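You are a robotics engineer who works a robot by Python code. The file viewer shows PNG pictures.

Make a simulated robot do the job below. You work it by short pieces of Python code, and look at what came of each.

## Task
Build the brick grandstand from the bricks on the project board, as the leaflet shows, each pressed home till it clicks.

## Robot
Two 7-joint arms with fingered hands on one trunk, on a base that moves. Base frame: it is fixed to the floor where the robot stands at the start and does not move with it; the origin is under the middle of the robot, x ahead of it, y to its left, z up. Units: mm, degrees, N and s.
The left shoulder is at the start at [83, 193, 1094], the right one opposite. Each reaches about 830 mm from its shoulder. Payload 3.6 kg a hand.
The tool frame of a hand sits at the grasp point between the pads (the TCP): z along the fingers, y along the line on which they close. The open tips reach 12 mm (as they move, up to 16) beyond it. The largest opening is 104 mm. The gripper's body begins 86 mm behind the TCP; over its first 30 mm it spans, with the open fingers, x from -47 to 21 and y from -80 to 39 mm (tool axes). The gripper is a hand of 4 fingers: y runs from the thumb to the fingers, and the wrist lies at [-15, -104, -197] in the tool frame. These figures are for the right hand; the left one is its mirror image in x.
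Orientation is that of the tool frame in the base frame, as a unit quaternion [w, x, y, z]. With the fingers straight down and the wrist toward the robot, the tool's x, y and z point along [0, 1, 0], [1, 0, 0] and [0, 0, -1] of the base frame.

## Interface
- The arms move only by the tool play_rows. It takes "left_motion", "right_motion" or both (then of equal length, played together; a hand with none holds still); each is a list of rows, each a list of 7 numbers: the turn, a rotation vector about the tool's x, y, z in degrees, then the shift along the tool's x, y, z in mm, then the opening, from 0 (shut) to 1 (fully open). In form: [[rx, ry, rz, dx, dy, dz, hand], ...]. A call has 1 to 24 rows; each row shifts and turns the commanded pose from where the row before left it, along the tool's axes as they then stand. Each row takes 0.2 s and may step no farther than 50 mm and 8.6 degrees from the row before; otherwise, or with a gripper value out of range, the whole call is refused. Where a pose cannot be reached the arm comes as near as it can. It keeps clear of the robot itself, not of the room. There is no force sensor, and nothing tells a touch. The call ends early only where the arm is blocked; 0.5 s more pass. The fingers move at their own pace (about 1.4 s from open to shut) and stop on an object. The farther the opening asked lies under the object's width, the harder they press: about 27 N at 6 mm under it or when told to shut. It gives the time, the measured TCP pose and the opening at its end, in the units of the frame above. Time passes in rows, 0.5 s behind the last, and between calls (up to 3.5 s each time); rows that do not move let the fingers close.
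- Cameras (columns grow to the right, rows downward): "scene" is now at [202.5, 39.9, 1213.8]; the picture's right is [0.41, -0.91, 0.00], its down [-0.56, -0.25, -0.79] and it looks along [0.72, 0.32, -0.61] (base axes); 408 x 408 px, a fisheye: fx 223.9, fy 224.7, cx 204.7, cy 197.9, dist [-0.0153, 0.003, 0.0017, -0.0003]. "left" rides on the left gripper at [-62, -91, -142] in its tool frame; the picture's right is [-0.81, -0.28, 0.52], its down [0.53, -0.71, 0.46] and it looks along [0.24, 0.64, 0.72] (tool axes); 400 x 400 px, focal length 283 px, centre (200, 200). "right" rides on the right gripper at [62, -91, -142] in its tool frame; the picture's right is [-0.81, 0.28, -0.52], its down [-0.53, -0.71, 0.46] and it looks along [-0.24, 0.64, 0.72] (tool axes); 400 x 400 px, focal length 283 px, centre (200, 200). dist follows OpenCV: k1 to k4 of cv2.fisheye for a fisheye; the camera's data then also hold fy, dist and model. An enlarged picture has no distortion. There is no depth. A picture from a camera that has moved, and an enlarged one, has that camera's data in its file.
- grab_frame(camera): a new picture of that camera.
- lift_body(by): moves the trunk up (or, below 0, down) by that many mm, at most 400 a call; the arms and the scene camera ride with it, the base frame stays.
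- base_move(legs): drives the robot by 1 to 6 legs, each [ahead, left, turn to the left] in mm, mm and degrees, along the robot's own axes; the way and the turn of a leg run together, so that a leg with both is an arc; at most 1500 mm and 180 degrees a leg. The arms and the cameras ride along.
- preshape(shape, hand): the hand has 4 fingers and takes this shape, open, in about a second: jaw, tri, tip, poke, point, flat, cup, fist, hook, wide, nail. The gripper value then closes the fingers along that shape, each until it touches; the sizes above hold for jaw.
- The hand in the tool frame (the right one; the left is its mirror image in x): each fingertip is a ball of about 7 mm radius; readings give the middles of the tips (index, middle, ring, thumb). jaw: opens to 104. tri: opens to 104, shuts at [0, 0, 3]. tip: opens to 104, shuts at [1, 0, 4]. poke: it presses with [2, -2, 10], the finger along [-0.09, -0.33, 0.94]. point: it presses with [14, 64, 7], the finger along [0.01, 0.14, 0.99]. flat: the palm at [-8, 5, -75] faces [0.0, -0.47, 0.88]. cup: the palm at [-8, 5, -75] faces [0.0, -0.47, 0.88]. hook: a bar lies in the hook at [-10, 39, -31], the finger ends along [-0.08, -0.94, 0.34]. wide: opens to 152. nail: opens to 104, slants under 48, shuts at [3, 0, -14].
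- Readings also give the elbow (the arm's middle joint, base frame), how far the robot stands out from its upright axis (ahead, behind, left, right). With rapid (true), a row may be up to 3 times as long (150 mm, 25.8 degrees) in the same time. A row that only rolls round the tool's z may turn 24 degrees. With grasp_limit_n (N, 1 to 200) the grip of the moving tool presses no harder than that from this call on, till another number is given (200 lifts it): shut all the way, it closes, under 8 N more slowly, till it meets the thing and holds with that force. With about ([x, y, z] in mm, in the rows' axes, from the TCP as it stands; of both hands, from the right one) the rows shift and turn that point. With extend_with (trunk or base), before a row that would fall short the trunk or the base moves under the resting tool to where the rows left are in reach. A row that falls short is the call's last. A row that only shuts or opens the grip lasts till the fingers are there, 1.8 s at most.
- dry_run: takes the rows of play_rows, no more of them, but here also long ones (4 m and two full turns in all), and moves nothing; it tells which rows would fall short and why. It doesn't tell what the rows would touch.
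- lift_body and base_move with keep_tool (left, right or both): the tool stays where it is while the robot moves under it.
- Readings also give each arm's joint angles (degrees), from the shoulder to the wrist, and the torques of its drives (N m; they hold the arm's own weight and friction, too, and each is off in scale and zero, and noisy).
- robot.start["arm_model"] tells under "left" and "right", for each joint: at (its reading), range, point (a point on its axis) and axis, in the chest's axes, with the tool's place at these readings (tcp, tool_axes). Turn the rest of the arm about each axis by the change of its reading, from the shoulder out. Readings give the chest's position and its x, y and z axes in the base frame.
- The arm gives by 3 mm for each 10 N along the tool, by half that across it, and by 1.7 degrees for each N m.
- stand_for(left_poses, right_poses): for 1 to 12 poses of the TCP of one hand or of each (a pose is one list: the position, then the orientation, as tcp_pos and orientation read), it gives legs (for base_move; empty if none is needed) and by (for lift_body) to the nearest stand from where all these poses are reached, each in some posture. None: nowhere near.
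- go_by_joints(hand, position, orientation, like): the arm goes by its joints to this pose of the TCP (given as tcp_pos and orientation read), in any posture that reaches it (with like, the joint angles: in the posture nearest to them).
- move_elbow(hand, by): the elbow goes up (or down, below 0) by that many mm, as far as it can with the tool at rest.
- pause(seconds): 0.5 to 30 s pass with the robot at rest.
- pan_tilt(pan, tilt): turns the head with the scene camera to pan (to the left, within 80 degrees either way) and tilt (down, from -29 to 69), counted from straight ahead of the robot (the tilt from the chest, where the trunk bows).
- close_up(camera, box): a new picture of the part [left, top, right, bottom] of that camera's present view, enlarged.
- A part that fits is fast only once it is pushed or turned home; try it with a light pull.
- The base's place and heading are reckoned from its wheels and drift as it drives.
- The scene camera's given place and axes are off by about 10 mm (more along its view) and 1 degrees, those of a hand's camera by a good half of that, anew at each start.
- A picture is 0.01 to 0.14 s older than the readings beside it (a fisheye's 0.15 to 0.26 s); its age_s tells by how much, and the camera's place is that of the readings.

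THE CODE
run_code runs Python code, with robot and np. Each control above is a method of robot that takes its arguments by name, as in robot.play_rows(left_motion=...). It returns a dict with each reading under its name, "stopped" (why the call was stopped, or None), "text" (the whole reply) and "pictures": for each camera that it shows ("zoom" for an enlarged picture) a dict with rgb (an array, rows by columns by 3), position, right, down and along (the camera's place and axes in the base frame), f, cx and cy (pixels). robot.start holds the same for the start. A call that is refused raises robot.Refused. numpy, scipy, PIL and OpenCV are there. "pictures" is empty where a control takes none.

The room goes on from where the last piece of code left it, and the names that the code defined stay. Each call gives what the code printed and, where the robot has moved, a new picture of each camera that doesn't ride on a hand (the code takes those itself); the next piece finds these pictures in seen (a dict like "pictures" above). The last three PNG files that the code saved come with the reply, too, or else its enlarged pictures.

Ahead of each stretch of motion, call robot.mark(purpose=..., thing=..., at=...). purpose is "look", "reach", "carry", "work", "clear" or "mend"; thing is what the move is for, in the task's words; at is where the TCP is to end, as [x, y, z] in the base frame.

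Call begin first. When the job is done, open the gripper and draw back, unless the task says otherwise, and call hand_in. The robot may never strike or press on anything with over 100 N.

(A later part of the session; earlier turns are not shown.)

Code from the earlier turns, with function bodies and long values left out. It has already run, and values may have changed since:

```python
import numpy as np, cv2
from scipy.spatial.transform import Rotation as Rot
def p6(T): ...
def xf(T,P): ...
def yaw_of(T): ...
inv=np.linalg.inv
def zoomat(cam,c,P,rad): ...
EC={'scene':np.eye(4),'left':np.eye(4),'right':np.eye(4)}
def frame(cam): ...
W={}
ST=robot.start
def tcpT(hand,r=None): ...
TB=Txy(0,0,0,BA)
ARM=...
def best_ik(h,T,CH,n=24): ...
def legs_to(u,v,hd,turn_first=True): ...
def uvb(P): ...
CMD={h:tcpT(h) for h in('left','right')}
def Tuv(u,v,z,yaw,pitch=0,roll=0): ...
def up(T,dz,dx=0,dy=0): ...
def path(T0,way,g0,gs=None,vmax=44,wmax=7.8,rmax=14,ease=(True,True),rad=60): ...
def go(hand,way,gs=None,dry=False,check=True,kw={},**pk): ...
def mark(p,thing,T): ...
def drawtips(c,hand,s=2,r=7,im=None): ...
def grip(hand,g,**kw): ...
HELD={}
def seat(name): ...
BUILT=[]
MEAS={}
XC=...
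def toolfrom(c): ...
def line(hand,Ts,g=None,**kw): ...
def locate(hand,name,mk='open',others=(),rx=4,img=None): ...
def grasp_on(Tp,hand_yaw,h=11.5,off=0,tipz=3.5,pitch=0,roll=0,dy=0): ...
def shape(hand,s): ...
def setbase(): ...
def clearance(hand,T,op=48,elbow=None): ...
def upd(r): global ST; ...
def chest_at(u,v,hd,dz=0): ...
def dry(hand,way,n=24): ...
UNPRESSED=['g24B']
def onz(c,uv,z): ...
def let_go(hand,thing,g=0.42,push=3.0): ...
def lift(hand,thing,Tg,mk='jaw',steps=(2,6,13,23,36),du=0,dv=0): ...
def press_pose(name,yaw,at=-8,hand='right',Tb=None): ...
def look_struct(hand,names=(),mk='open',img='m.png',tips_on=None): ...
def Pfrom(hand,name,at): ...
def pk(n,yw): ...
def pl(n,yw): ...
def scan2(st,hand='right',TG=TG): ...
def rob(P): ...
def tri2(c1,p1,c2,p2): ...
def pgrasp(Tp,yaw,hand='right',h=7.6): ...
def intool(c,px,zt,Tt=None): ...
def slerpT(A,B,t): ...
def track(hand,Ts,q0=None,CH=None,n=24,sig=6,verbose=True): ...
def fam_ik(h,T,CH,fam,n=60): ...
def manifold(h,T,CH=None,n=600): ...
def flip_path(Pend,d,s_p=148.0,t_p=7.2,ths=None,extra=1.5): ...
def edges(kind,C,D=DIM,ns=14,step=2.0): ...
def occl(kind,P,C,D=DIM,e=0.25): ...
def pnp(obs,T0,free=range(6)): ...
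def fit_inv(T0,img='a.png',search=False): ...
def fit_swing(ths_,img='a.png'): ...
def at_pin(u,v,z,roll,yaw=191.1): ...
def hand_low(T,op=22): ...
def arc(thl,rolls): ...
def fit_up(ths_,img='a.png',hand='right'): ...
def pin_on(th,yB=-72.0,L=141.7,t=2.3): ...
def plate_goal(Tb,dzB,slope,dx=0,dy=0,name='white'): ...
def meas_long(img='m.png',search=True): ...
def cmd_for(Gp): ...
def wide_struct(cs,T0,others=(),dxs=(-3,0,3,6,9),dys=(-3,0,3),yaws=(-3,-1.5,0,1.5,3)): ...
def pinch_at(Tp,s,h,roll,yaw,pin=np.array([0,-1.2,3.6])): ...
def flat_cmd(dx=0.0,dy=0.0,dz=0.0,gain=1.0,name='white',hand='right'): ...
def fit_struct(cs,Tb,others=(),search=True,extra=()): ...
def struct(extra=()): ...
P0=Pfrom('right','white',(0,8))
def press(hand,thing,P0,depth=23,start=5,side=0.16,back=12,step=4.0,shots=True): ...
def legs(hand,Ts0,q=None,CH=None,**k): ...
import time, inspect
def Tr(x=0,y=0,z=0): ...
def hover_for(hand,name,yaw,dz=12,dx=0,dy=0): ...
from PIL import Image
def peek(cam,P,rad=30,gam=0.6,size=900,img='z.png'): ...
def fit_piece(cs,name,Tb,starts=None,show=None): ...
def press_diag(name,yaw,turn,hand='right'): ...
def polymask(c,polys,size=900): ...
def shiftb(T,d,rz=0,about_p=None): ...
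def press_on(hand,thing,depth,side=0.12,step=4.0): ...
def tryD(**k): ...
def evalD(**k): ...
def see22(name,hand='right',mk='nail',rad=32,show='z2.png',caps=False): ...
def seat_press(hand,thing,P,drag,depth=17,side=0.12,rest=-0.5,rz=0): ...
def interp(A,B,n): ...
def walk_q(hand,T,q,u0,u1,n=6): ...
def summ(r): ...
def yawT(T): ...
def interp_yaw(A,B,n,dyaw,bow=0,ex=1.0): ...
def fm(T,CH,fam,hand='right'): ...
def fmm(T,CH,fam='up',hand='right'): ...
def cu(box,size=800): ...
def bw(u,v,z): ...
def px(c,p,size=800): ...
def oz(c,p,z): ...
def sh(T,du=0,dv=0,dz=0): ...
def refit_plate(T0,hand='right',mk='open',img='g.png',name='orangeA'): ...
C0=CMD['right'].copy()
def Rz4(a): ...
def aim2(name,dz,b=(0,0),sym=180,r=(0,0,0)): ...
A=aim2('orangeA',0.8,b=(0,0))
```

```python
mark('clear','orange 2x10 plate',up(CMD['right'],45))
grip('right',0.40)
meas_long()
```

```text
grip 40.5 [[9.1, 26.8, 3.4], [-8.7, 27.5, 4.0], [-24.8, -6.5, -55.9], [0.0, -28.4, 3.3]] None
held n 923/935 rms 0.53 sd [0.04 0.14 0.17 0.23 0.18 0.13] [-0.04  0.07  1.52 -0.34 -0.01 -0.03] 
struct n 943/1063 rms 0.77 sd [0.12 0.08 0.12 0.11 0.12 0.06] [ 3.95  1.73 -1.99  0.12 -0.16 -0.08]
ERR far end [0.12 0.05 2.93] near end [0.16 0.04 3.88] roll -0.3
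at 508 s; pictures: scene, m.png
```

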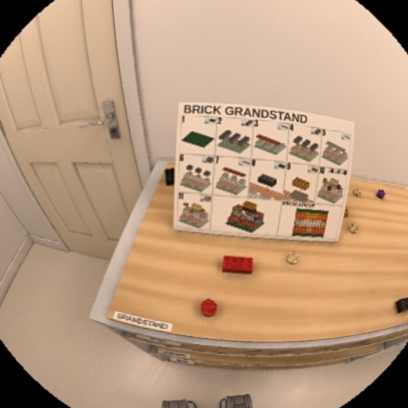

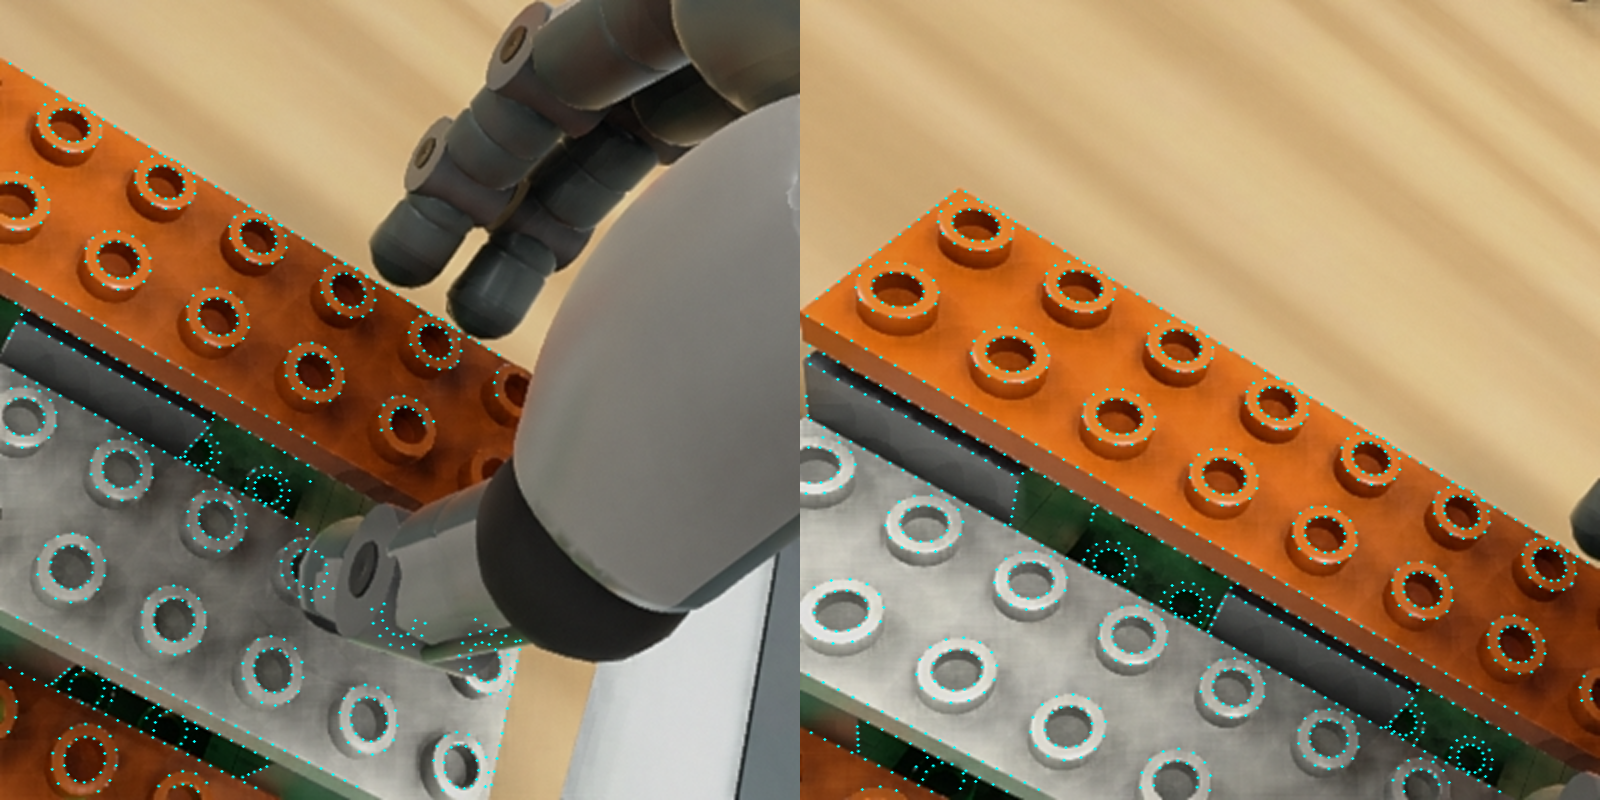

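```python
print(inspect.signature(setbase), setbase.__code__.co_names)
setbase(MEAS['Tb']); W['orangeA']=W['base']@inv(MEAS['Tb'])@MEAS['Th']
BUILT.append('orangeA'); UNPRESSED.append('orangeA'); HELD.pop('right')
P0=press_pose('orangeA',6,at=-8)
print(np.round(uvb(P0[:3,3]),1),np.round(uvb(W['base'][:3,3]),1))
C0=CMD['right'].copy()
mark('reach','orange 2x10 plate',up(P0,10))
go('right',[up(C0,24),up(P0,50)],vmax=20,rad=20)
shape('right','nail')
go('right',[up(P0,13)],gs=[0.02],kw=dict(grasp_limit_n=20),vmax=7,check=False)
grip('right',0.02,grasp_limit_n=1)
look_struct('right',['orangeA'],mk='nail',tips_on='orangeA')
```

```text
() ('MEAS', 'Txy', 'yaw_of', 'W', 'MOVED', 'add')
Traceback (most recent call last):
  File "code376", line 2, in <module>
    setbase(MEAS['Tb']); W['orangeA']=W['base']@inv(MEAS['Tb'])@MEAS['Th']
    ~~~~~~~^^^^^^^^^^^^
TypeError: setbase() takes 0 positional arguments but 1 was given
at 508 s; pictures: none, as the robot has not moved
```

```python
setbase(); W['orangeA']=W['base']@inv(MEAS['Tb'])@MEAS['Th']
BUILT.append('orangeA'); UNPRESSED.append('orangeA'); HELD.pop('right')
P0=press_pose('orangeA',6,at=-8)
print(np.round(uvb(P0[:3,3]),1),np.round(uvb(W['base'][:3,3]),1))
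C0=CMD['right'].copy()
mark('reach','orange 2x10 plate',up(P0,10))
go('right',[up(C0,24),up(P0,50)],vmax=20,rad=20)
shape('right','nail')
go('right',[up(P0,13)],gs=[0.02],kw=dict(grasp_limit_n=20),vmax=7,check=False)
grip('right',0.02,grasp_limit_n=1)
look_struct('right',['orangeA'],mk='nail',tips_on='orangeA')
```

```text
[[ 600.2 -284.   926.7]] [[ 564.8 -277.2  859.8]]
6 rows: every row is in reach
right t 509.6 uv [ 600.16 -284.07  976.5 ] meas-cmd(tool) [-0.04 -0.05  0.24  0.03 -0.1   0.22] w 40.6 q [96.4, 116.0, -84.5, 75.3, 131.1, -49.6, -48.5] elb [ 258. -146. 1217.] chest z 1184.8
nail 96.1 [[0.9, 56.9, 2.1], [-8.9, -4.3, -44.6], [-24.8, -6.5, -55.9], [-0.2, -57.1, 2.0]] None
right t 512.8 uv [ 599.43 -284.36  939.8 ] meas-cmd(tool) [-0.25 -0.79 -0.08  0.09 -0.    0.22] w 13.6 q [99.5, 114.4, -92.2, 74.7, 133.7, -45.2, -52.3] elb [ 264. -144. 1206.] chest z 1184.8
grip 5.7 [[3.7, 7.8, -13.6], [-8.8, -4.4, -46.9], [-24.8, -6.5, -55.9], [2.4, -10.5, -15.1]] None
struct n 1811/2069 rms 0.92 sd [0.1  0.09 0.12 0.1  0.13 0.06] vs map [-0.11  0.66  0.66  0.22 -0.1   0.06] uv [ 564.61 -276.54  860.49] 6.06
tips [[-5.7, -11.4, 28.9], [-6.9, 6.9, 29.8]]
ref n 2073/2265 rms 0.89 sd [0.09 0.09 0.12 0.1  0.12 0.05]
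orangeA [ 0.3   0.02  3.24  0.34 -0.21  0.04] n 877/1078 rms 0.73 sd [0.06 0.17 0.21 0.31 0.21 0.15]
at 514 s; pictures: scene, m.png
```

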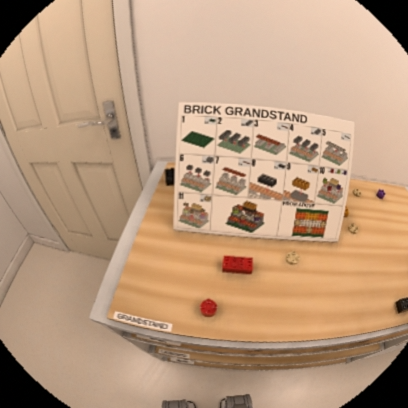

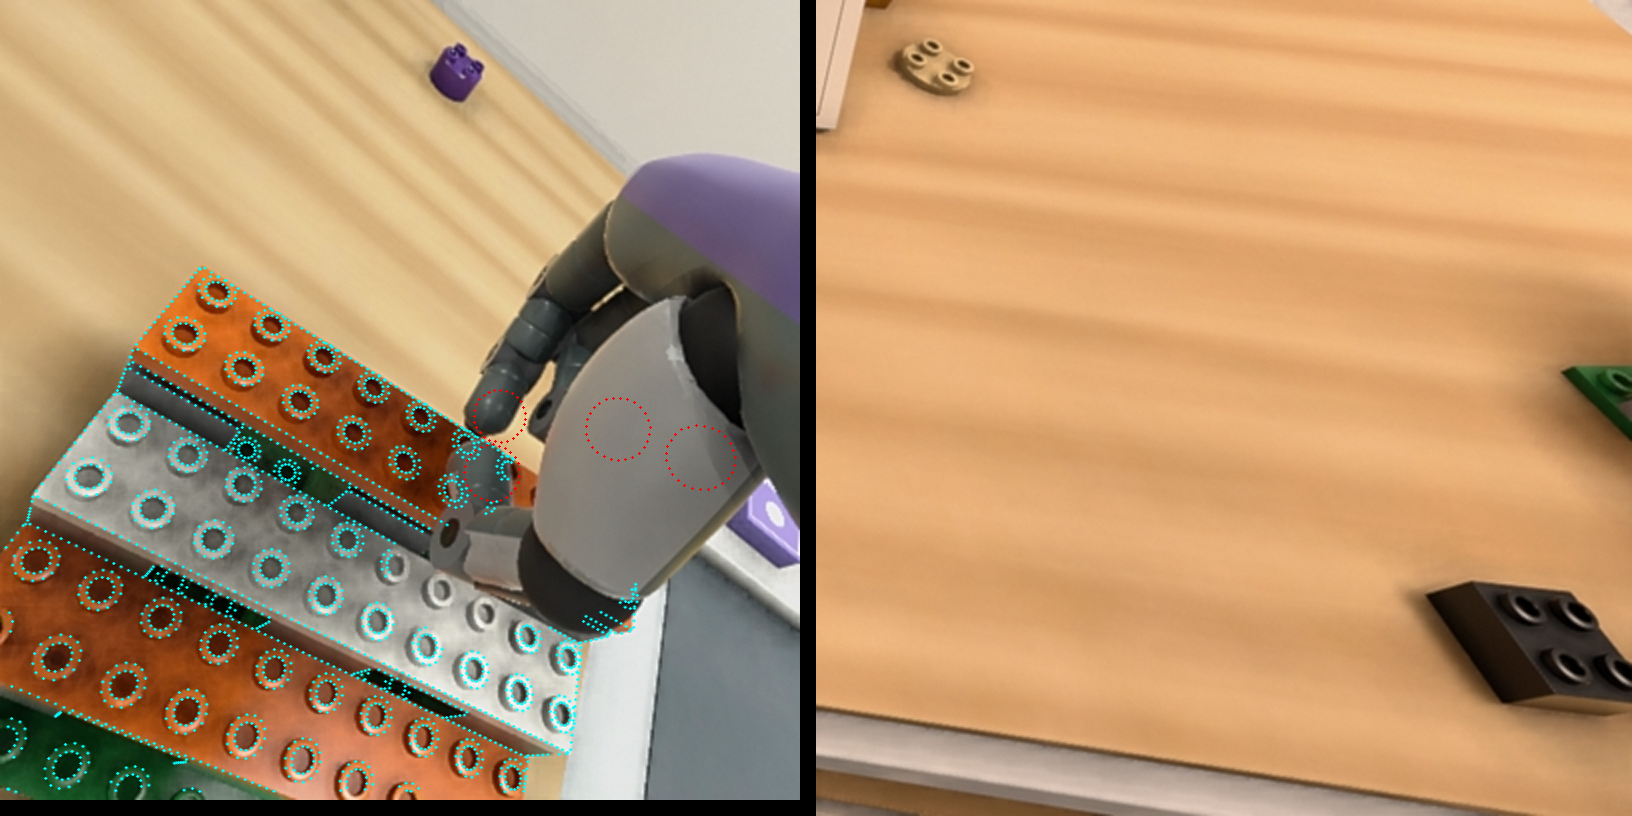

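```python
P0=Pfrom('right','orangeA',(-8,0))
press('right','orange 2x10 plate',P0,depth=21,start=6,side=0.13)
look_struct('right',['orangeA'],mk='nail',tips_on='orangeA')
ims=[peek('right',(MEAS['Tb']@np.array([16,y,62,1.]))[:3],26,gam=0.6,size=640,img=None)[1] for y in (64,0,-64)]
Image.fromarray(np.hstack(ims)).save('z.png')
```

```text
right t 515.6 uv [ 589.27 -279.71  921.4 ] meas-cmd(tool) [ -0.89   3.05 -13.54  -1.31  -0.06   0.47] w 6.8 q [102.7, 115.9, -97.9, 76.7, 136.2, -41.8, -55.5] elb [ 254. -145. 1201.] chest z 1185.1
force(tool) [ -0.8   1.4 -28.9] tips [[4.2, 7.4, -16.5], [3.1, -9.0, -16.3]]
struct n 1628/2173 rms 0.97 sd [0.08 0.1  0.15 0.11 0.13 0.06] vs map [-0.19 -0.56  0.73  0.08 -0.04  0.02] uv [ 564.65 -277.76  860.57] 6.03
tips [[-0.7, -0.8, 28.4], [-1.7, 16.4, 30.4]]
ref n 2015/2270 rms 0.87 sd [0.08 0.09 0.13 0.09 0.11 0.05]
orangeA [ 0.07  0.02 -0.12 -0.21  1.   -0.06] n 781/954 rms 0.81 sd [0.07 0.22 0.26 0.31 0.26 0.2 ]
at 517 s; pictures: scene, p.png, m.png, z.png
```

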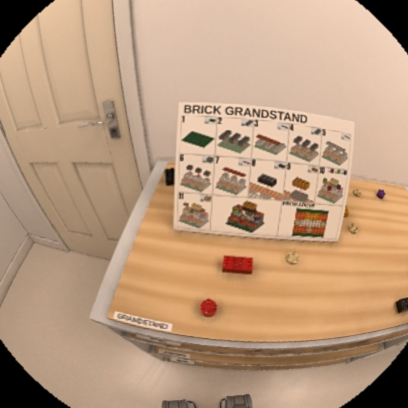

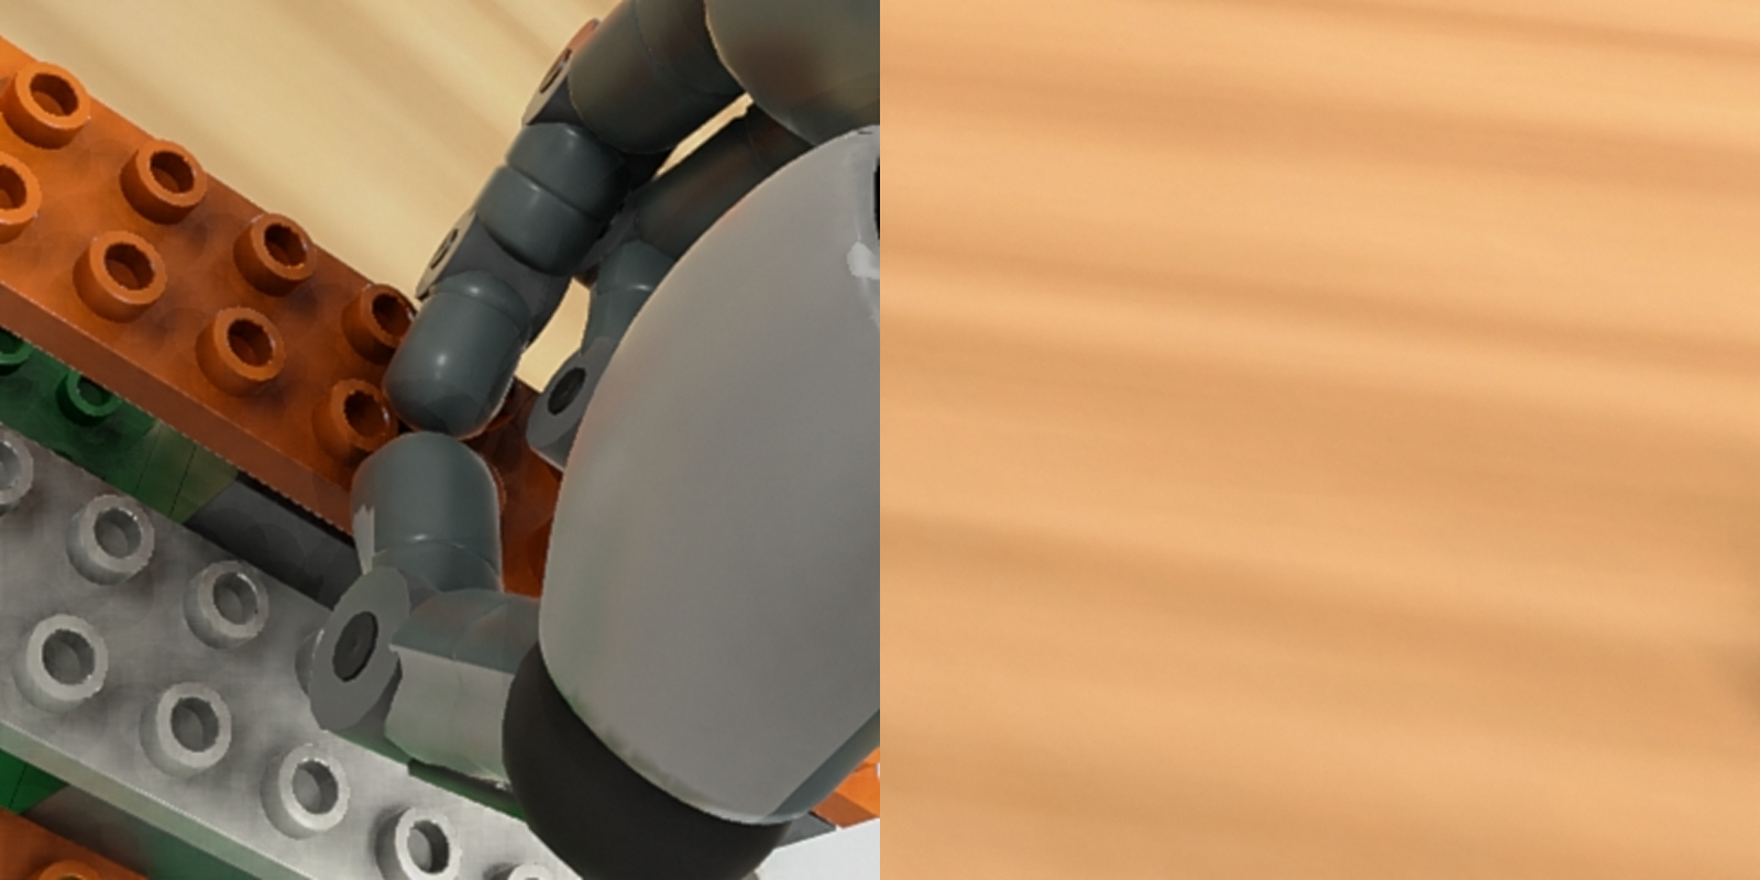

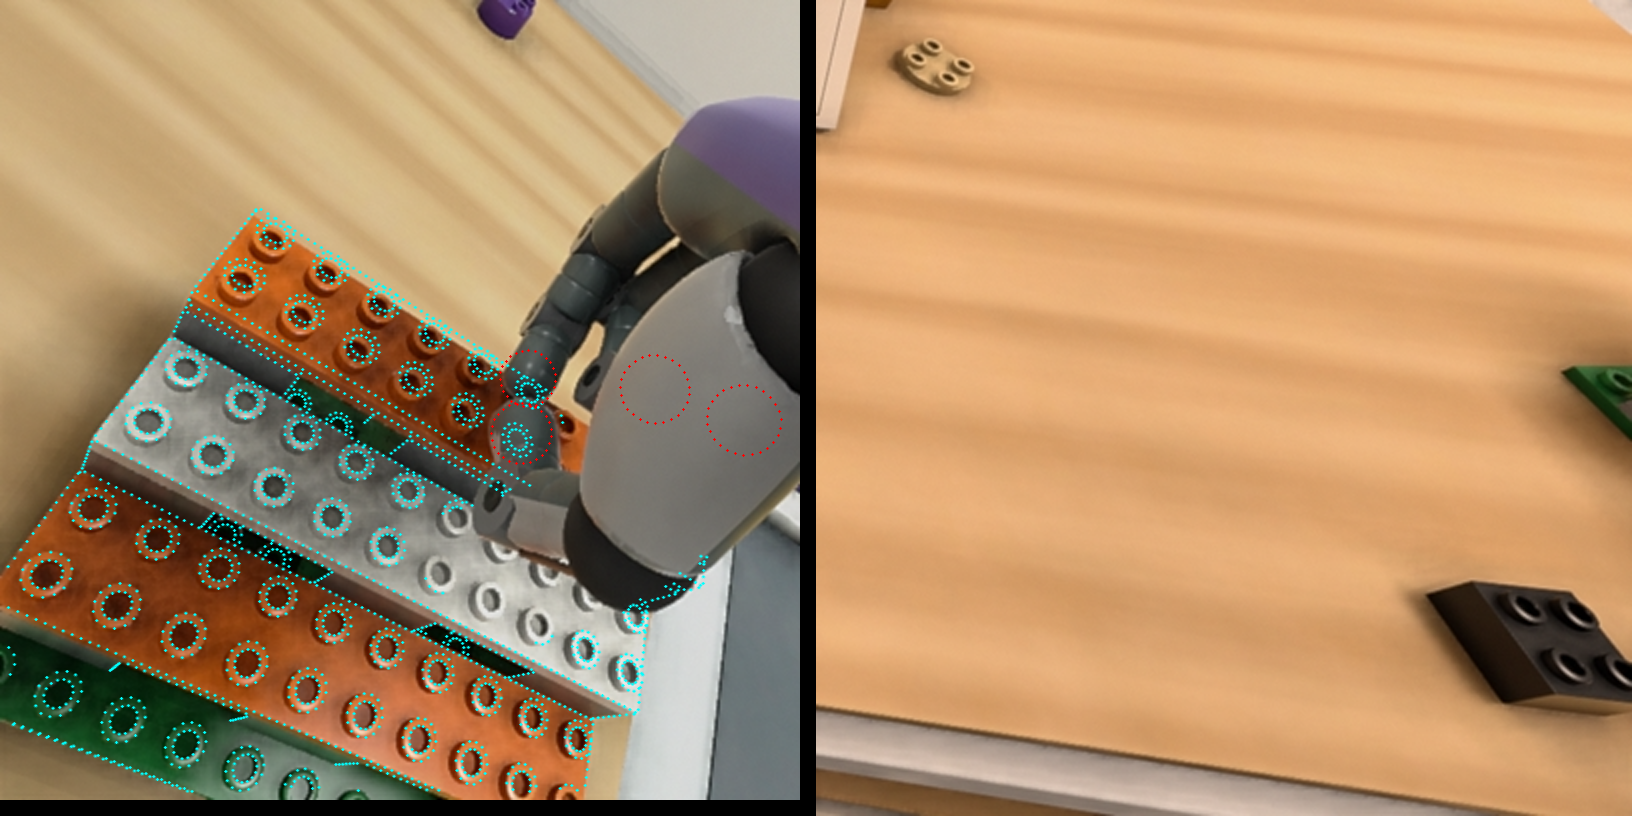

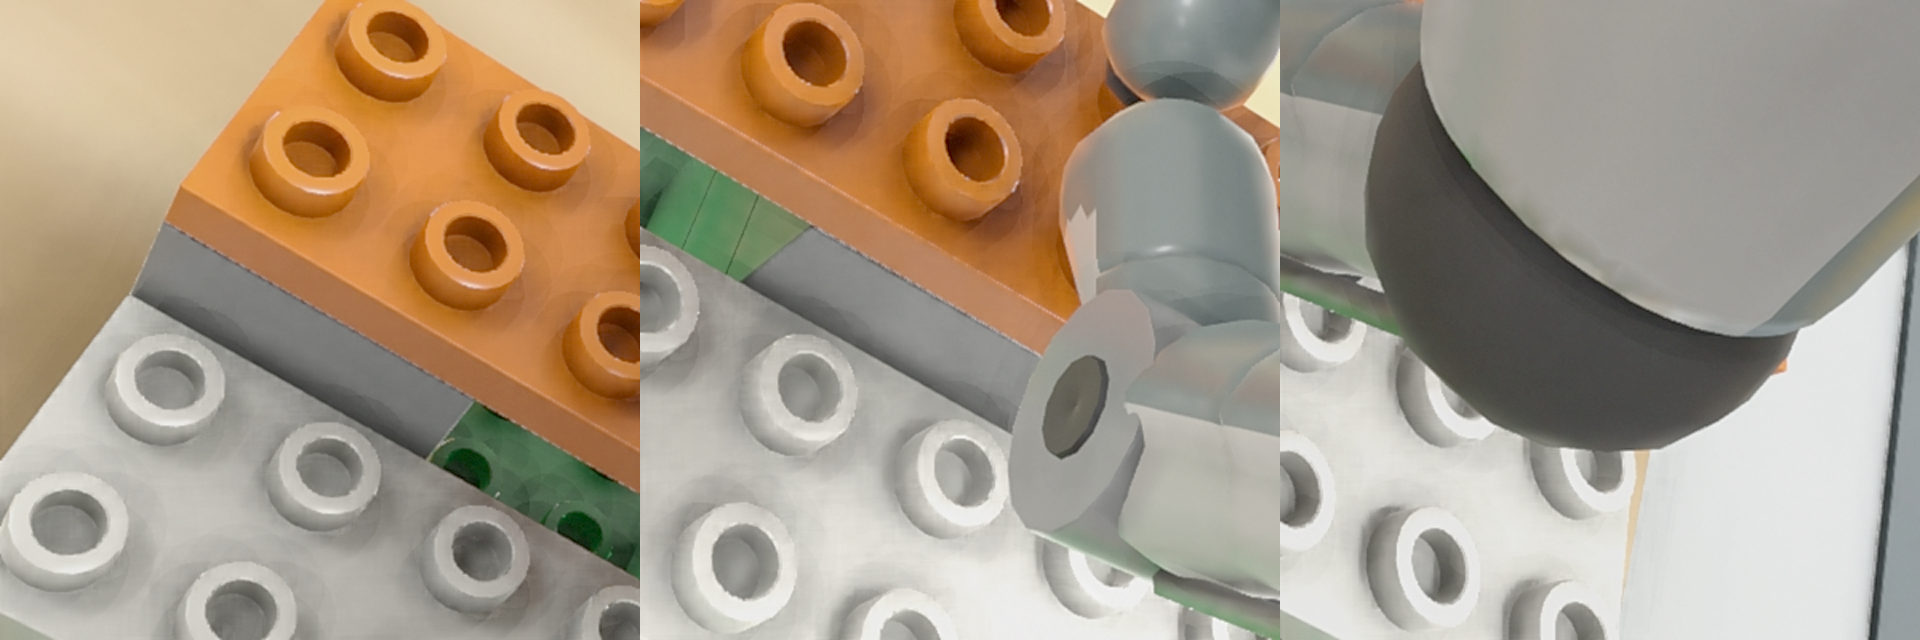

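```python
UNPRESSED.remove('orangeA')
Wb=W['base']
def gp(n,yw,h=11): return grasp_on(W[n],yw,h=h)
def gl(n,yw,h=11): return grasp_on(Wb@seat(n),yw,h=h+3)
TL={'Pk6':gl('black',6),'Pk-174':gl('black',186),'red-40':gp('redR',-40),'red50':gp('redR',50),'Pred-84':gl('redR',-84),'tA-60':gp('tanA',-60,0),'tA30':gp('tanA',30,0)}
TR={'yel88':gp('yellow',88),'Py6':gl('yellow',6),'Py186':gl('yellow',186),'lime11':gp('lime',11),'lime101':gp('lime',101),'pur':gp('purple',-5),'pur85':gp('purple',85),'Pl96':gl('lime',96),'Pp96':gl('purple',96),'tA120':gp('tanA',120,0),'tC16':gp('tanC',16,0),'red140':gp('redR',140)}
print(list(TL),list(TR))
for v in (100,20,-60,-140):
    for hd in (-20,-5,10,25):
        CH=chest_at(195,v,hd,0)
        print(v,hd,'L',[int(best_ik('left',T,CH,n=10)[0]) for T in TL.values()],'R',[int(best_ik('right',T,CH,n=10)[0]) for T in TR.values()])
```

```text
['Pk6', 'Pk-174', 'red-40', 'red50', 'Pred-84', 'tA-60', 'tA30'] ['yel88', 'Py6', 'Py186', 'lime11', 'lime101', 'pur', 'pur85', 'Pl96', 'Pp96', 'tA120', 'tC16', 'red140']
100 -20 L [-25, -110, 5, -104, 18, 16, 3] R [-62, 25, -6, -117, -177, -34, -137, 20, 9, -28, -35, -225]
100 -5 L [-210, -220, 6, -44, -6, 25, 4] R [-10, 16, -4, -40, -128, 39, -103, 31, 16, 21, 36, -74]
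100 10 L [-343, -319, 12, 0, -183, 38, 8] R [37, 12, 9, 36, -106, 59, -73, 26, 23, 33, 61, 12]
100 25 L [-448, -488, 22, 3, -304, 41, 14] R [41, 12, 27, 59, -74, 64, -55, 21, 25, 44, 65, 32]
20 -20 L [1, 6, 19, -39, 32, 21, 4] R [-73, 17, 0, -176, -201, -24, -123, 25, 16, -206, -48, -284]
20 -5 L [-45, -103, 19, -18, 15, 28, 13] R [-20, 7, 0, -53, -143, 42, -85, 27, 26, 6, 30, -149]
20 10 L [-200, -364, 23, 4, -22, 39, 15] R [41, 0, -4, 17, -103, 55, -51, 19, 25, 30, 59, -67]
20 25 L [-320, -425, 32, 14, -171, 49, 20] R [44, -7, 17, 55, -74, 56, -19, 15, 22, 45, 61, 17]
-60 -20 L [0, 8, 21, 6, 24, 29, 6] R [-130, 12, 0, -242, -245, -34, -116, 28, 22, -418, -105, -373]
-60 -5 L [1, 0, 34, 7, 29, 35, 14] R [-35, 1, 0, -93, -154, 34, -71, 22, 32, -225, 16, -272]
-60 10 L [-53, -226, 38, 12, 12, 45, 24] R [36, -35, -3, -25, -118, 52, -38, 12, 28, 14, 49, -300]
-60 25 L [-188, -325, 46, 21, -27, 49, 28] R [47, -65, 13, 43, -78, 50, 20, 6, 23, 41, 57, -125]
-140 -20 L [0, 7, 28, 21, 11, 42, 12] R [-202, 12, 0, -325, -296, -92, -113, 28, 26, -459, -181, -488]
-140 -5 L [0, 4, 40, 20, 22, 46, 18] R [-73, 1, 0, -174, -176, 22, -75, 21, 28, -187, -26, -530]
-140 10 L [2, -38, 45, 24, 27, 48, 27] R [-9, -50, 0, -60, -129, 50, -34, 10, 19, -31, 36, -280]
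-140 25 L [-49, -235, 44, 32, 11, 43, 37] R [49, -86, 0, -4, -98, 45, 30, 2, 14, 23, 55, -177]
at 517 s; pictures: none, as the robot has not moved
```

```python
Pk=gl('black',186)
for v in (200,140,80,20,-40):
    print(v,[ (hd,int(best_ik('left',Pk,chest_at(195,v,hd,0),n=24)[0])) for hd in (-28,-36,-45,-52)])
Gk=grasp_on(W['black'],-73,h=11,off=1.5,dy=2.5)
for hd in (-22,-28,-36,-45):
    b=best_ik('left',Gk,chest_at(196,335,hd,0)); print(hd,int(b[0]),np.round(b[1]),np.round(uvb(b[2])) if b[2] is not None else None)
print(ST['left_joint angles'],ARM['left']['rg'].T, np.round(uvb(tcpT('left')[:3,3])),np.round(p6(inv(TB)@tcpT('left'))[3:]), np.round((TB[:3,:3].T@tcpT('left')[:3,:3]),2))
```

```text
200 [(-28, -116), (-36, -71), (-45, -45), (-52, -24)]
140 [(-28, -71), (-36, -29), (-45, 13), (-52, 14)]
80 [(-28, -9), (-36, 15), (-45, 14), (-52, 16)]
20 [(-28, 18), (-36, 16), (-45, 15), (-52, 17)]
-40 [(-28, 19), (-36, 16), (-45, 16), (-52, 20)]
-22 17 [ 93.  38.  -7.  19.  58. -86. -86.] [[ 624.  577. 1102.]]
-28 31 [ 82.  53. -24.  34.  85. -83. -79.] [[ 617.  604. 1084.]]
-36 39 [ 76.  72. -48.  42. 117. -73. -79.] [[ 618.  626. 1113.]]
-45 40 [ 28.  77.   4.  45. 114. -75. -80.] [[ 618.  618. 1108.]]
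[43.2, 107.2, 16.6, 122.2, 100.8, -76.8, 36.6] [[ -66.  -23. -147.    2. -164. -115. -172.]
 [ 170.  147.  147.  144.  164.  115.  172.]] [[ 522.  740. 1179.]] [114. 139.   0.] [[-0.2   0.98  0.  ]
 [ 0.98  0.2   0.  ]
 [ 0.    0.   -1.  ]]
at 517 s; pictures: none, as the robot has not moved
```

```python
def stand_uv():
    x,y,h=ST['robot x, y, heading']; p=uvb(np.array([x,y,0.]))[0]; return p[0],p[1],h-yaw_of(TB)
su=stand_uv(); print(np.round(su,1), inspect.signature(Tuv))
def relpose(ahead,left,z,yaw,st=None):
    u,v,h=st or stand_uv(); c,s=np.cos(np.radians(h)),np.sin(np.radians(h))
    return Tuv(u+c*ahead-s*left,v+s*ahead+c*left,z,h+yaw)
Tk=relpose(330,-340,1030,55); print(np.round(uvb(Tk[:3,3])),yawT(Tk),clearance('right',Tk,op=20))
C0=CMD['right'].copy()
way=[up(C0,45),Tk]
d=dry('right',way); Ts,_=path(C0,way,0.02); r=track('right',Ts,verbose=False); print(summ(r),np.round(r[-1][3]),np.round(r[-1][4]))
```

```text
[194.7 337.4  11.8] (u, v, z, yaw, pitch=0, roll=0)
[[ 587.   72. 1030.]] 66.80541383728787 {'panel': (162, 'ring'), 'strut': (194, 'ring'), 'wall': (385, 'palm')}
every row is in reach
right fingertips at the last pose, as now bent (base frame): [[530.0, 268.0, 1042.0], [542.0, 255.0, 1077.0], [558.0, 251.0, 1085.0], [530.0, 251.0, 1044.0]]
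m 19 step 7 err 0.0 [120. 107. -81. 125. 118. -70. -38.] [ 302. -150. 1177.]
at 517 s; pictures: scene
```

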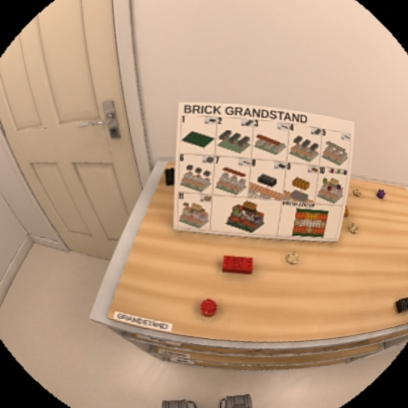

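```python
Tk=relpose(340,-430,1030,45)
mark('clear','orange 2x10 plate',Tk)
go('right',[up(C0,45),Tk],rad=40)
mark('reach','black 2x4 brick',Gk)
L=legs_to(195,337,-31); print(L)
r=robot.base_move(legs=L); upd(r); print(r['stopped'],r['robot x, y, heading'])
for h in ('left','right'): CMD[h]=tcpT(h)
print(np.round(stand_uv(),1),np.round(uvb(CMD['left'][:3,3])),yawT(CMD['left']))
cl=frame('left'); Image.fromarray(cv2.resize(cl['rgb'],(900,900),interpolation=cv2.INTER_CUBIC)).save('a.png')
```

```text
11 rows: every row is in reach
right t 519.4 uv [ 615.33  -14.7  1029.3 ] meas-cmd(tool) [-0.34 -0.72  0.7  -0.   -0.    0.26] w 2.3 q [94.5, 111.7, -65.1, 110.9, 126.5, -64.3, -50.2] elb [ 285. -146. 1220.] chest z 1184.3
[[0, 0, -42.80541383728787], [0.5180567654901004, -0.20528118226803083, 0]]
None [75.8, 386.6, -12.5]
[193.1 337.1 -30.9] [[ 709.  412. 1179.]] -30.896256012292664
at 522 s; pictures: scene, a.png
```

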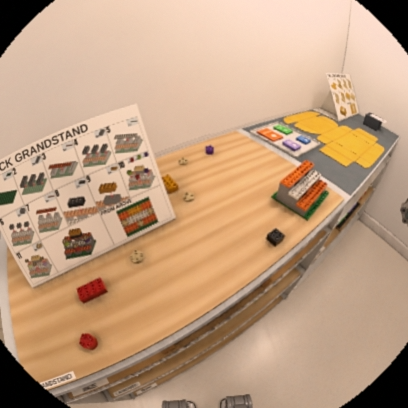

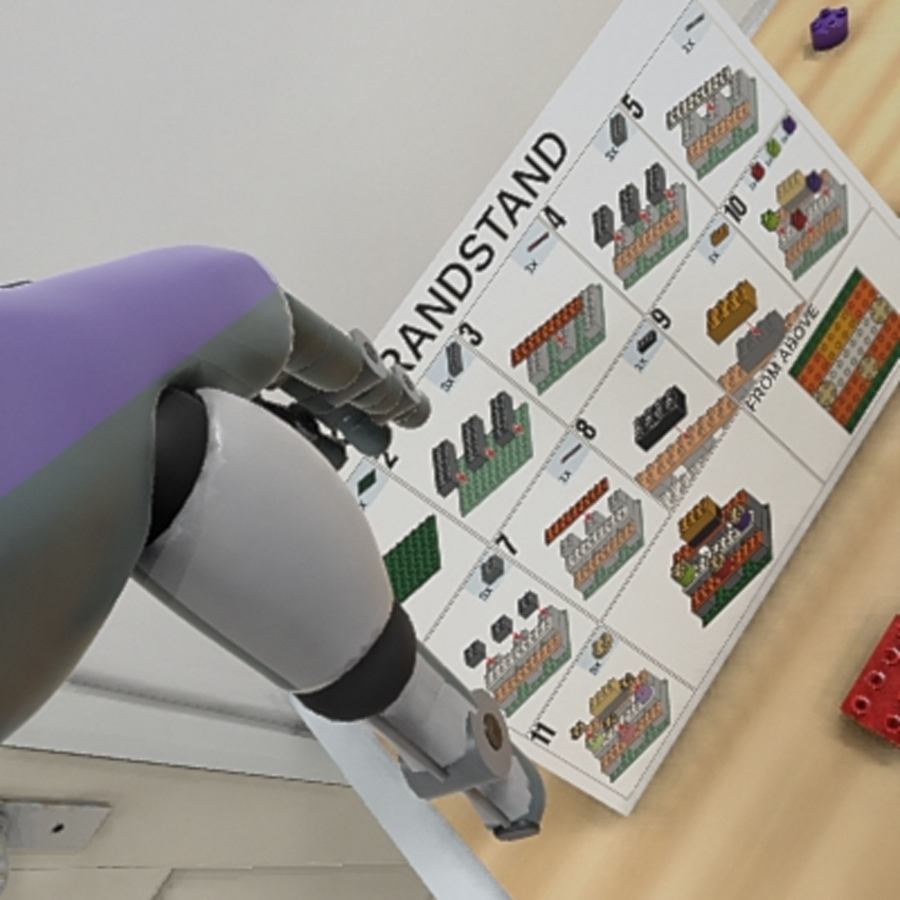

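```python
Gk=grasp_on(W['black'],-73,h=11,off=0,dy=2.5)
Hh=up(Gk,32)
C0=CMD['left'].copy()
way=[Tuv(790,590,1120,-55),Tuv(905,562,985,-72),Hh]
Ts,_=path(C0,way,1.0)
for T in Ts: print(np.round(uvb(T[:3,3])[0]),clearance('left',T,op=70))
d=dry('left',way+[Gk]); r=track('left',Ts+[Gk])
print(ST['left_fingertips'])
print(XC['left'] if 'left' in XC else XC.keys(), XC['right'])
```

```text
[ 715.  426. 1175.] {'panel': (115, 'finger'), 'strut': (179, 'finger'), 'wall': (246, 'finger')}
[ 727.  452. 1166.] {'panel': (102, 'finger'), 'strut': (155, 'finger'), 'wall': (236, 'finger')}
[ 745.  490. 1153.] {'panel': (83, 'finger'), 'strut': (130, 'finger'), 'wall': (221, 'finger')}
[ 762.  528. 1141.] {'panel': (65, 'finger'), 'strut': (120, 'finger'), 'wall': (206, 'ring')}
[ 782.  563. 1125.] {'panel': (56, 'finger'), 'strut': (119, 'finger'), 'wall': (188, 'ring')}
[ 809.  581. 1097.] {'panel': (44, 'finger'), 'strut': (110, 'finger'), 'wall': (162, 'ring')}
[ 838.  578. 1064.] {'panel': (23, 'finger'), 'strut': (99, 'finger'), 'wall': (134, 'palm')}
[ 865.  572. 1031.] {'panel': (31, 'finger'), 'strut': (91, 'finger'), 'wall': (106, 'palm')}
[891. 564. 997.] {'panel': (43, 'palm'), 'strut': (85, 'finger'), 'wall': (82, 'palm')}
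[908. 554. 958.] {'panel': (60, 'palm'), 'strut': (79, 'finger'), 'wall': (65, 'palm')}
[914. 547. 929.] {'panel': (73, 'palm'), 'strut': (73, 'finger'), 'wall': (58, 'palm')}
[917. 542. 913.] {'panel': (80, 'palm'), 'strut': (69, 'finger'), 'wall': (56, 'palm')}
[919. 540. 905.] {'panel': (82, 'palm'), 'strut': (67, 'finger'), 'wall': (54, 'palm')}
every row is in reach
left fingertips at the last pose, as now bent (base frame): [[729.0, 756.0, 870.0], [743.0, 765.0, 869.0], [758.0, 774.0, 873.0], [666.0, 855.0, 871.0]]
  m 23 step 5 err 0.0 [ 47. 103.  14. 121.  99. -80.  32.] [ 508.  726. 1254.]
  m 26 step 20 err 0.0 [ 66.  99.  -5. 118.  99. -82.  22.] [ 505.  735. 1227.]
  m 32 step 18 err 0.0 [ 74. 108. -22. 112. 109. -71.   5.] [ 469.  747. 1253.]
  m 39 step 14 err 0.0 [ 88. 105. -36. 105. 110. -75.  -9.] [ 472.  752. 1226.]
  m 37 step 14 err 0.0 [ 95. 102. -46.  95. 112. -78. -24.] [ 480.  751. 1211.]
  m 35 step 13 err 0.0 [ 99.  98. -52.  86. 113. -80. -36.] [ 501.  742. 1197.]
  m 36 step 9 err 0.0 [104.  92. -61.  77. 113. -79. -45.] [ 527.  726. 1185.]
  m 36 step 10 err 0.0 [108.  86. -68.  68. 114. -79. -54.] [ 554.  706. 1176.]
  m 34 step 11 err 0.0 [ 97.  78. -57.  56. 112. -81. -63.] [ 583.  677. 1157.]
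  m 34 step 9 err 0.0 [ 92.  71. -51.  47. 108. -81. -69.] [ 602.  651. 1137.]
  m 35 step 4 err 0.0 [ 89.  67. -47.  44. 106. -80. -72.] [ 609.  638. 1123.]
  m 36 step 2 err 0.0 [ 87.  65. -46.  41. 105. -79. -74.] [ 612.  630. 1115.]
  m 36 step 1 err 0.0 [ 87.  64. -45.  40. 105. -79. -75.] [ 614.  626. 1112.]
  m 34 step 4 err 0.0 [ 83.  61. -43.  36. 104. -77. -78.] [ 616.  617. 1098.]
  m 34 step 4 err 0.0 [ 83.  61. -43.  36. 104. -77. -78.] [ 616.  617. 1098.]
  min margin 23, max step 20, max err 0.0
[[-6.5, 57.8, 2.9], [11.9, 59.4, 3.9], [28.2, 59.9, -0.6], [-0.6, -59.3, 2.2]]
[[  -0.81    0.53    0.24  -62.  ]
 [  -0.28   -0.71    0.64  -91.  ]
 [   0.52    0.46    0.73 -142.4 ]
 [   0.      0.      0.      1.  ]] [[  -0.81   -0.53   -0.24   62.  ]
 [   0.28   -0.71    0.64  -91.  ]
 [  -0.52    0.46    0.73 -142.4 ]
 [   0.      0.      0.      1.  ]]
at 522 s; pictures: scene
```

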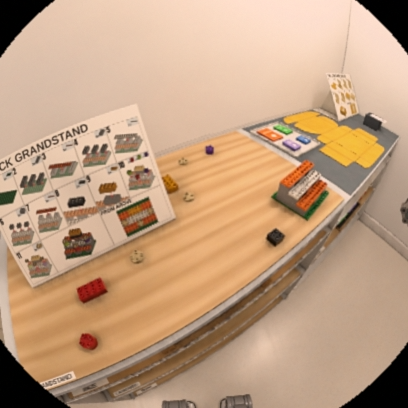

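```python
way=[Tuv(785,612,1130,-57),Tuv(900,580,995,-72),Hh]
Ts,_=path(C0,way,1.0)
print(min(clearance('left',T,op=60)['panel'][0] for T in Ts))
mark('reach','black 2x4 brick',Hh)
shape('left','tri')
go('left',way,gs=[0.46,0.46,0.46],kw=dict(grasp_limit_n=20))
T=locate('left','black',mk='open',rx=10,img='l.png')
print(np.round(uvb(T[:3,3]),1),ST['left_fingertips'])
cl=frame('left'); z=zoomat('left',cl,(tcpT('left')@np.array([0,0,5,1.]))[:3],55)
Image.fromarray(cv2.resize(drawtips(z,'left'),(900,900))).save('a.png')
```

```text
43
tri 102.1 [[-9.3, 58.0, 2.9], [9.4, 58.6, 4.1], [24.8, -7.2, -51.6], [1.0, -59.9, 1.5]] None
14 rows: every row is in reach
left t 526.5 uv [919.19 538.06 904.5 ] meas-cmd(tool) [0.09 1.95 0.68 0.18 0.18 0.26] w 47.0 q [78.6, 58.1, -18.3, 41.1, 84.5, -86.6, -73.5] elb [ 616.  614. 1084.] chest z 1182.2
black vs map [ 1.86 -5.5   2.96  0.    0.   -0.09] score 0.55 n 276/290 rms 0.69 sd [0.16 0.29 0.49 0.19]
[[921.2 537.6 861.6]] [[-8.0, 31.0, 4.3], [9.2, 31.2, 4.4], [24.8, -6.6, -56.3], [-0.1, -31.3, 2.9]]
at 526 s; pictures: scene, l.png, a.png
```

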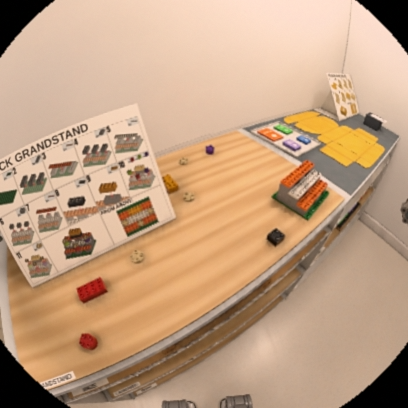

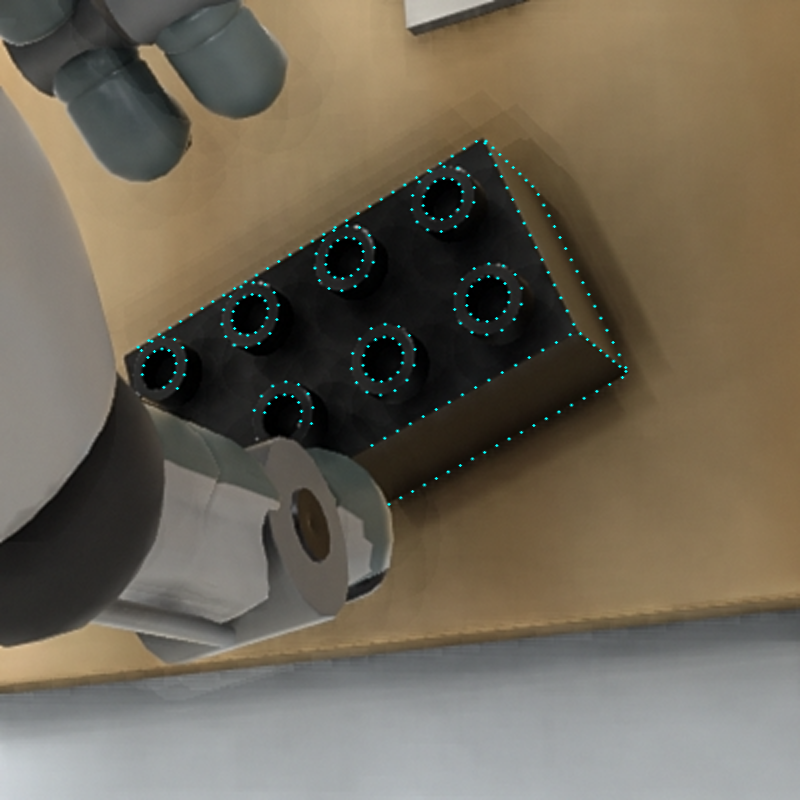

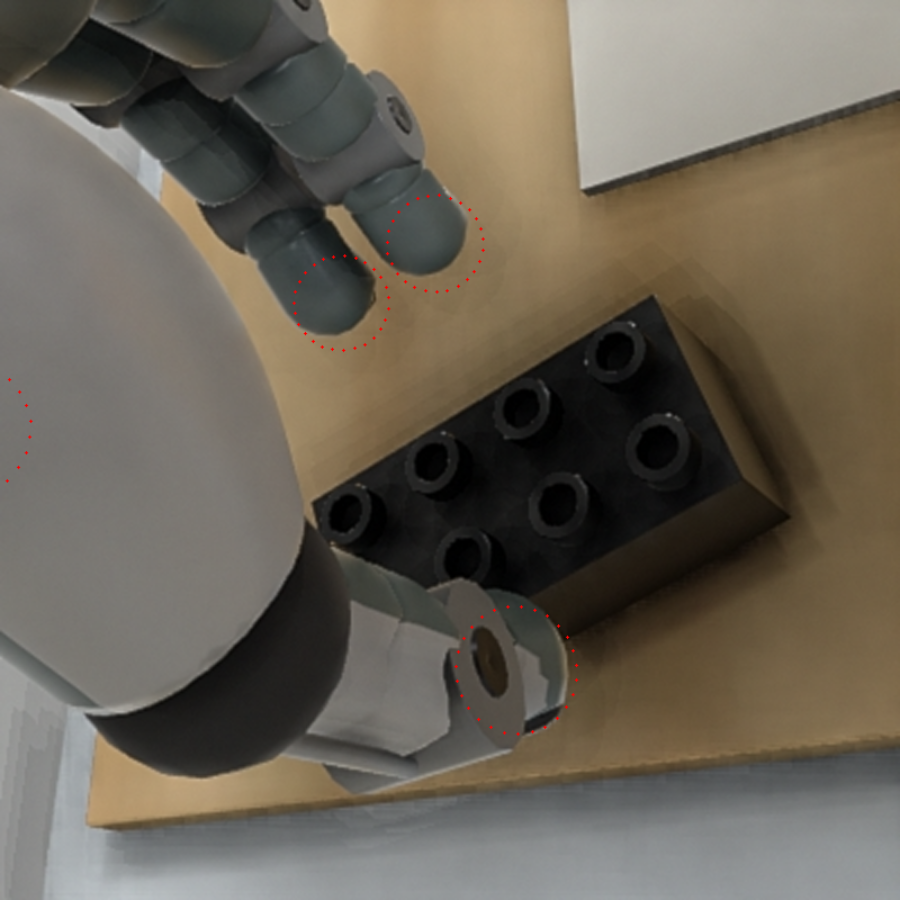

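```python
EC['left']=EC['left']@Tr(3.3,3.6,0)
T=locate('left','black',mk='open',rx=10,img='l.png')
print(np.round(uvb(T[:3,3]),1))
cl=frame('left'); print(np.round(p6(inv(tcpT('left'))@toolfrom(cl)),2)); z=zoomat('left',cl,(tcpT('left')@np.array([0,0,5,1.]))[:3],55)
Image.fromarray(cv2.resize(drawtips(z,'left'),(900,900))).save('a.png')
```

```text
black vs map [ 1.11 -1.98 -0.33  0.    0.   -0.08] score 0.61 n 270/289 rms 0.55 sd [0.16 0.28 0.47 0.18]
[[919.4 540.7 858.4]]
[-2.38 -1.41 -2.83 -0.04  0.05 -0.08]
at 526 s; pictures: l.png, a.png
```

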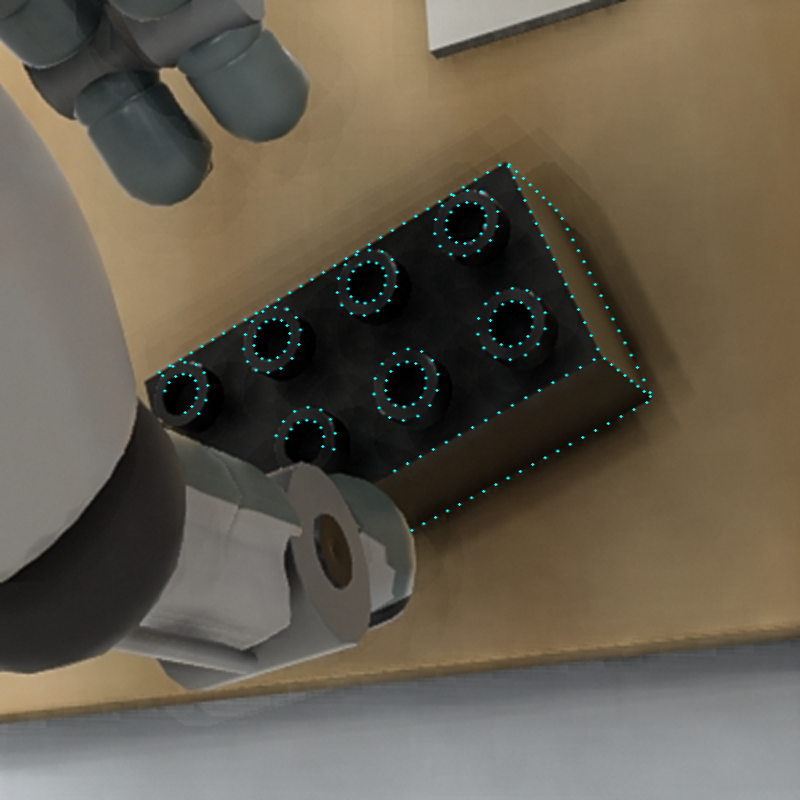

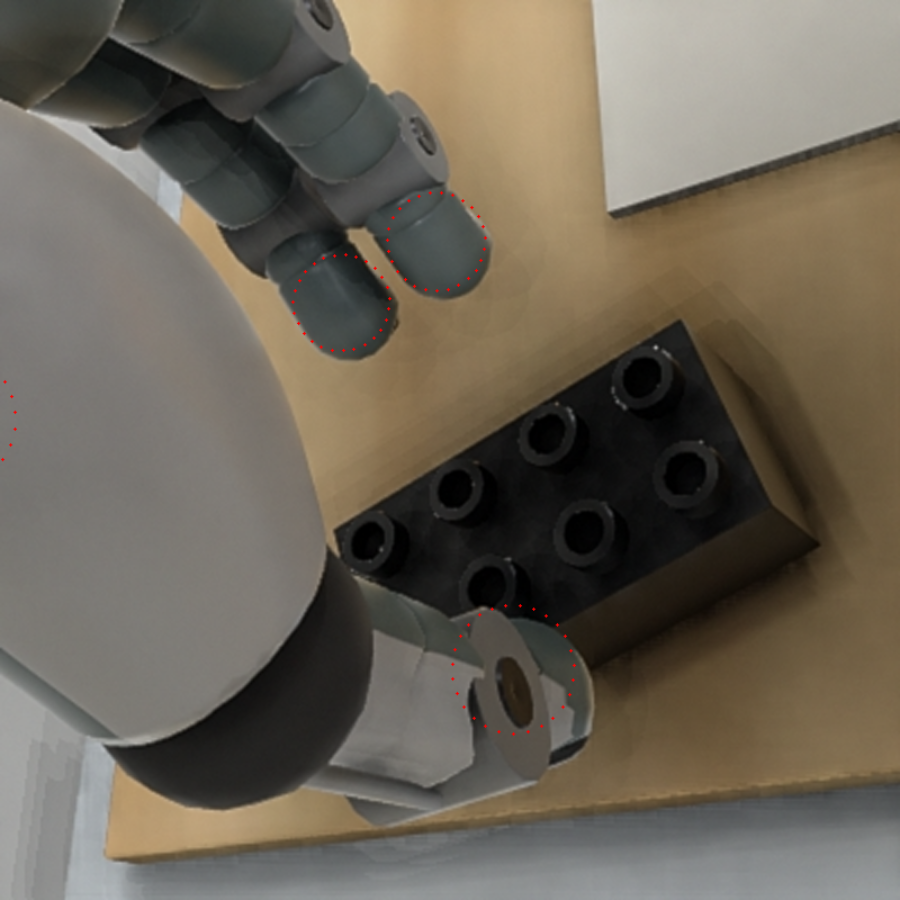

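```python
for h in ('left','right'):
    c=frame(h); print(h,np.round(p6(inv(tcpT(h))@toolfrom(c)),2), np.round(p6(inv(CMD[h])@toolfrom(c)),2))
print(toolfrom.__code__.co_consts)
print(robot.dry_run(left_motion=[[0,0,0,0,0,0,0.46]])['text'])
print(np.round(xf(tcpT('left'),np.array(ST['left_fingertips'])),1).tolist())
print(np.round(xf(toolfrom(frame('left')),np.array(ST['left_fingertips'])),1).tolist())
```

```text
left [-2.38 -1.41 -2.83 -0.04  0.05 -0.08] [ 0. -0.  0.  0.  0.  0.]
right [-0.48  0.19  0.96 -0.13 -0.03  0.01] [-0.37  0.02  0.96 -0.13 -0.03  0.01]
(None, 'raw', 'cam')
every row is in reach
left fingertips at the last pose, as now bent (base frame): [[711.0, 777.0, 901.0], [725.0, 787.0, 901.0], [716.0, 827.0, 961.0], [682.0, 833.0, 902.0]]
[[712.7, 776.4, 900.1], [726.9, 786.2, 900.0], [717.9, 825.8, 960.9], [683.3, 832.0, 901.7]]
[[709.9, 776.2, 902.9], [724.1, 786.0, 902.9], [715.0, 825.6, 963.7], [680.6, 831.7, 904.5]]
at 526 s; pictures: scene
```

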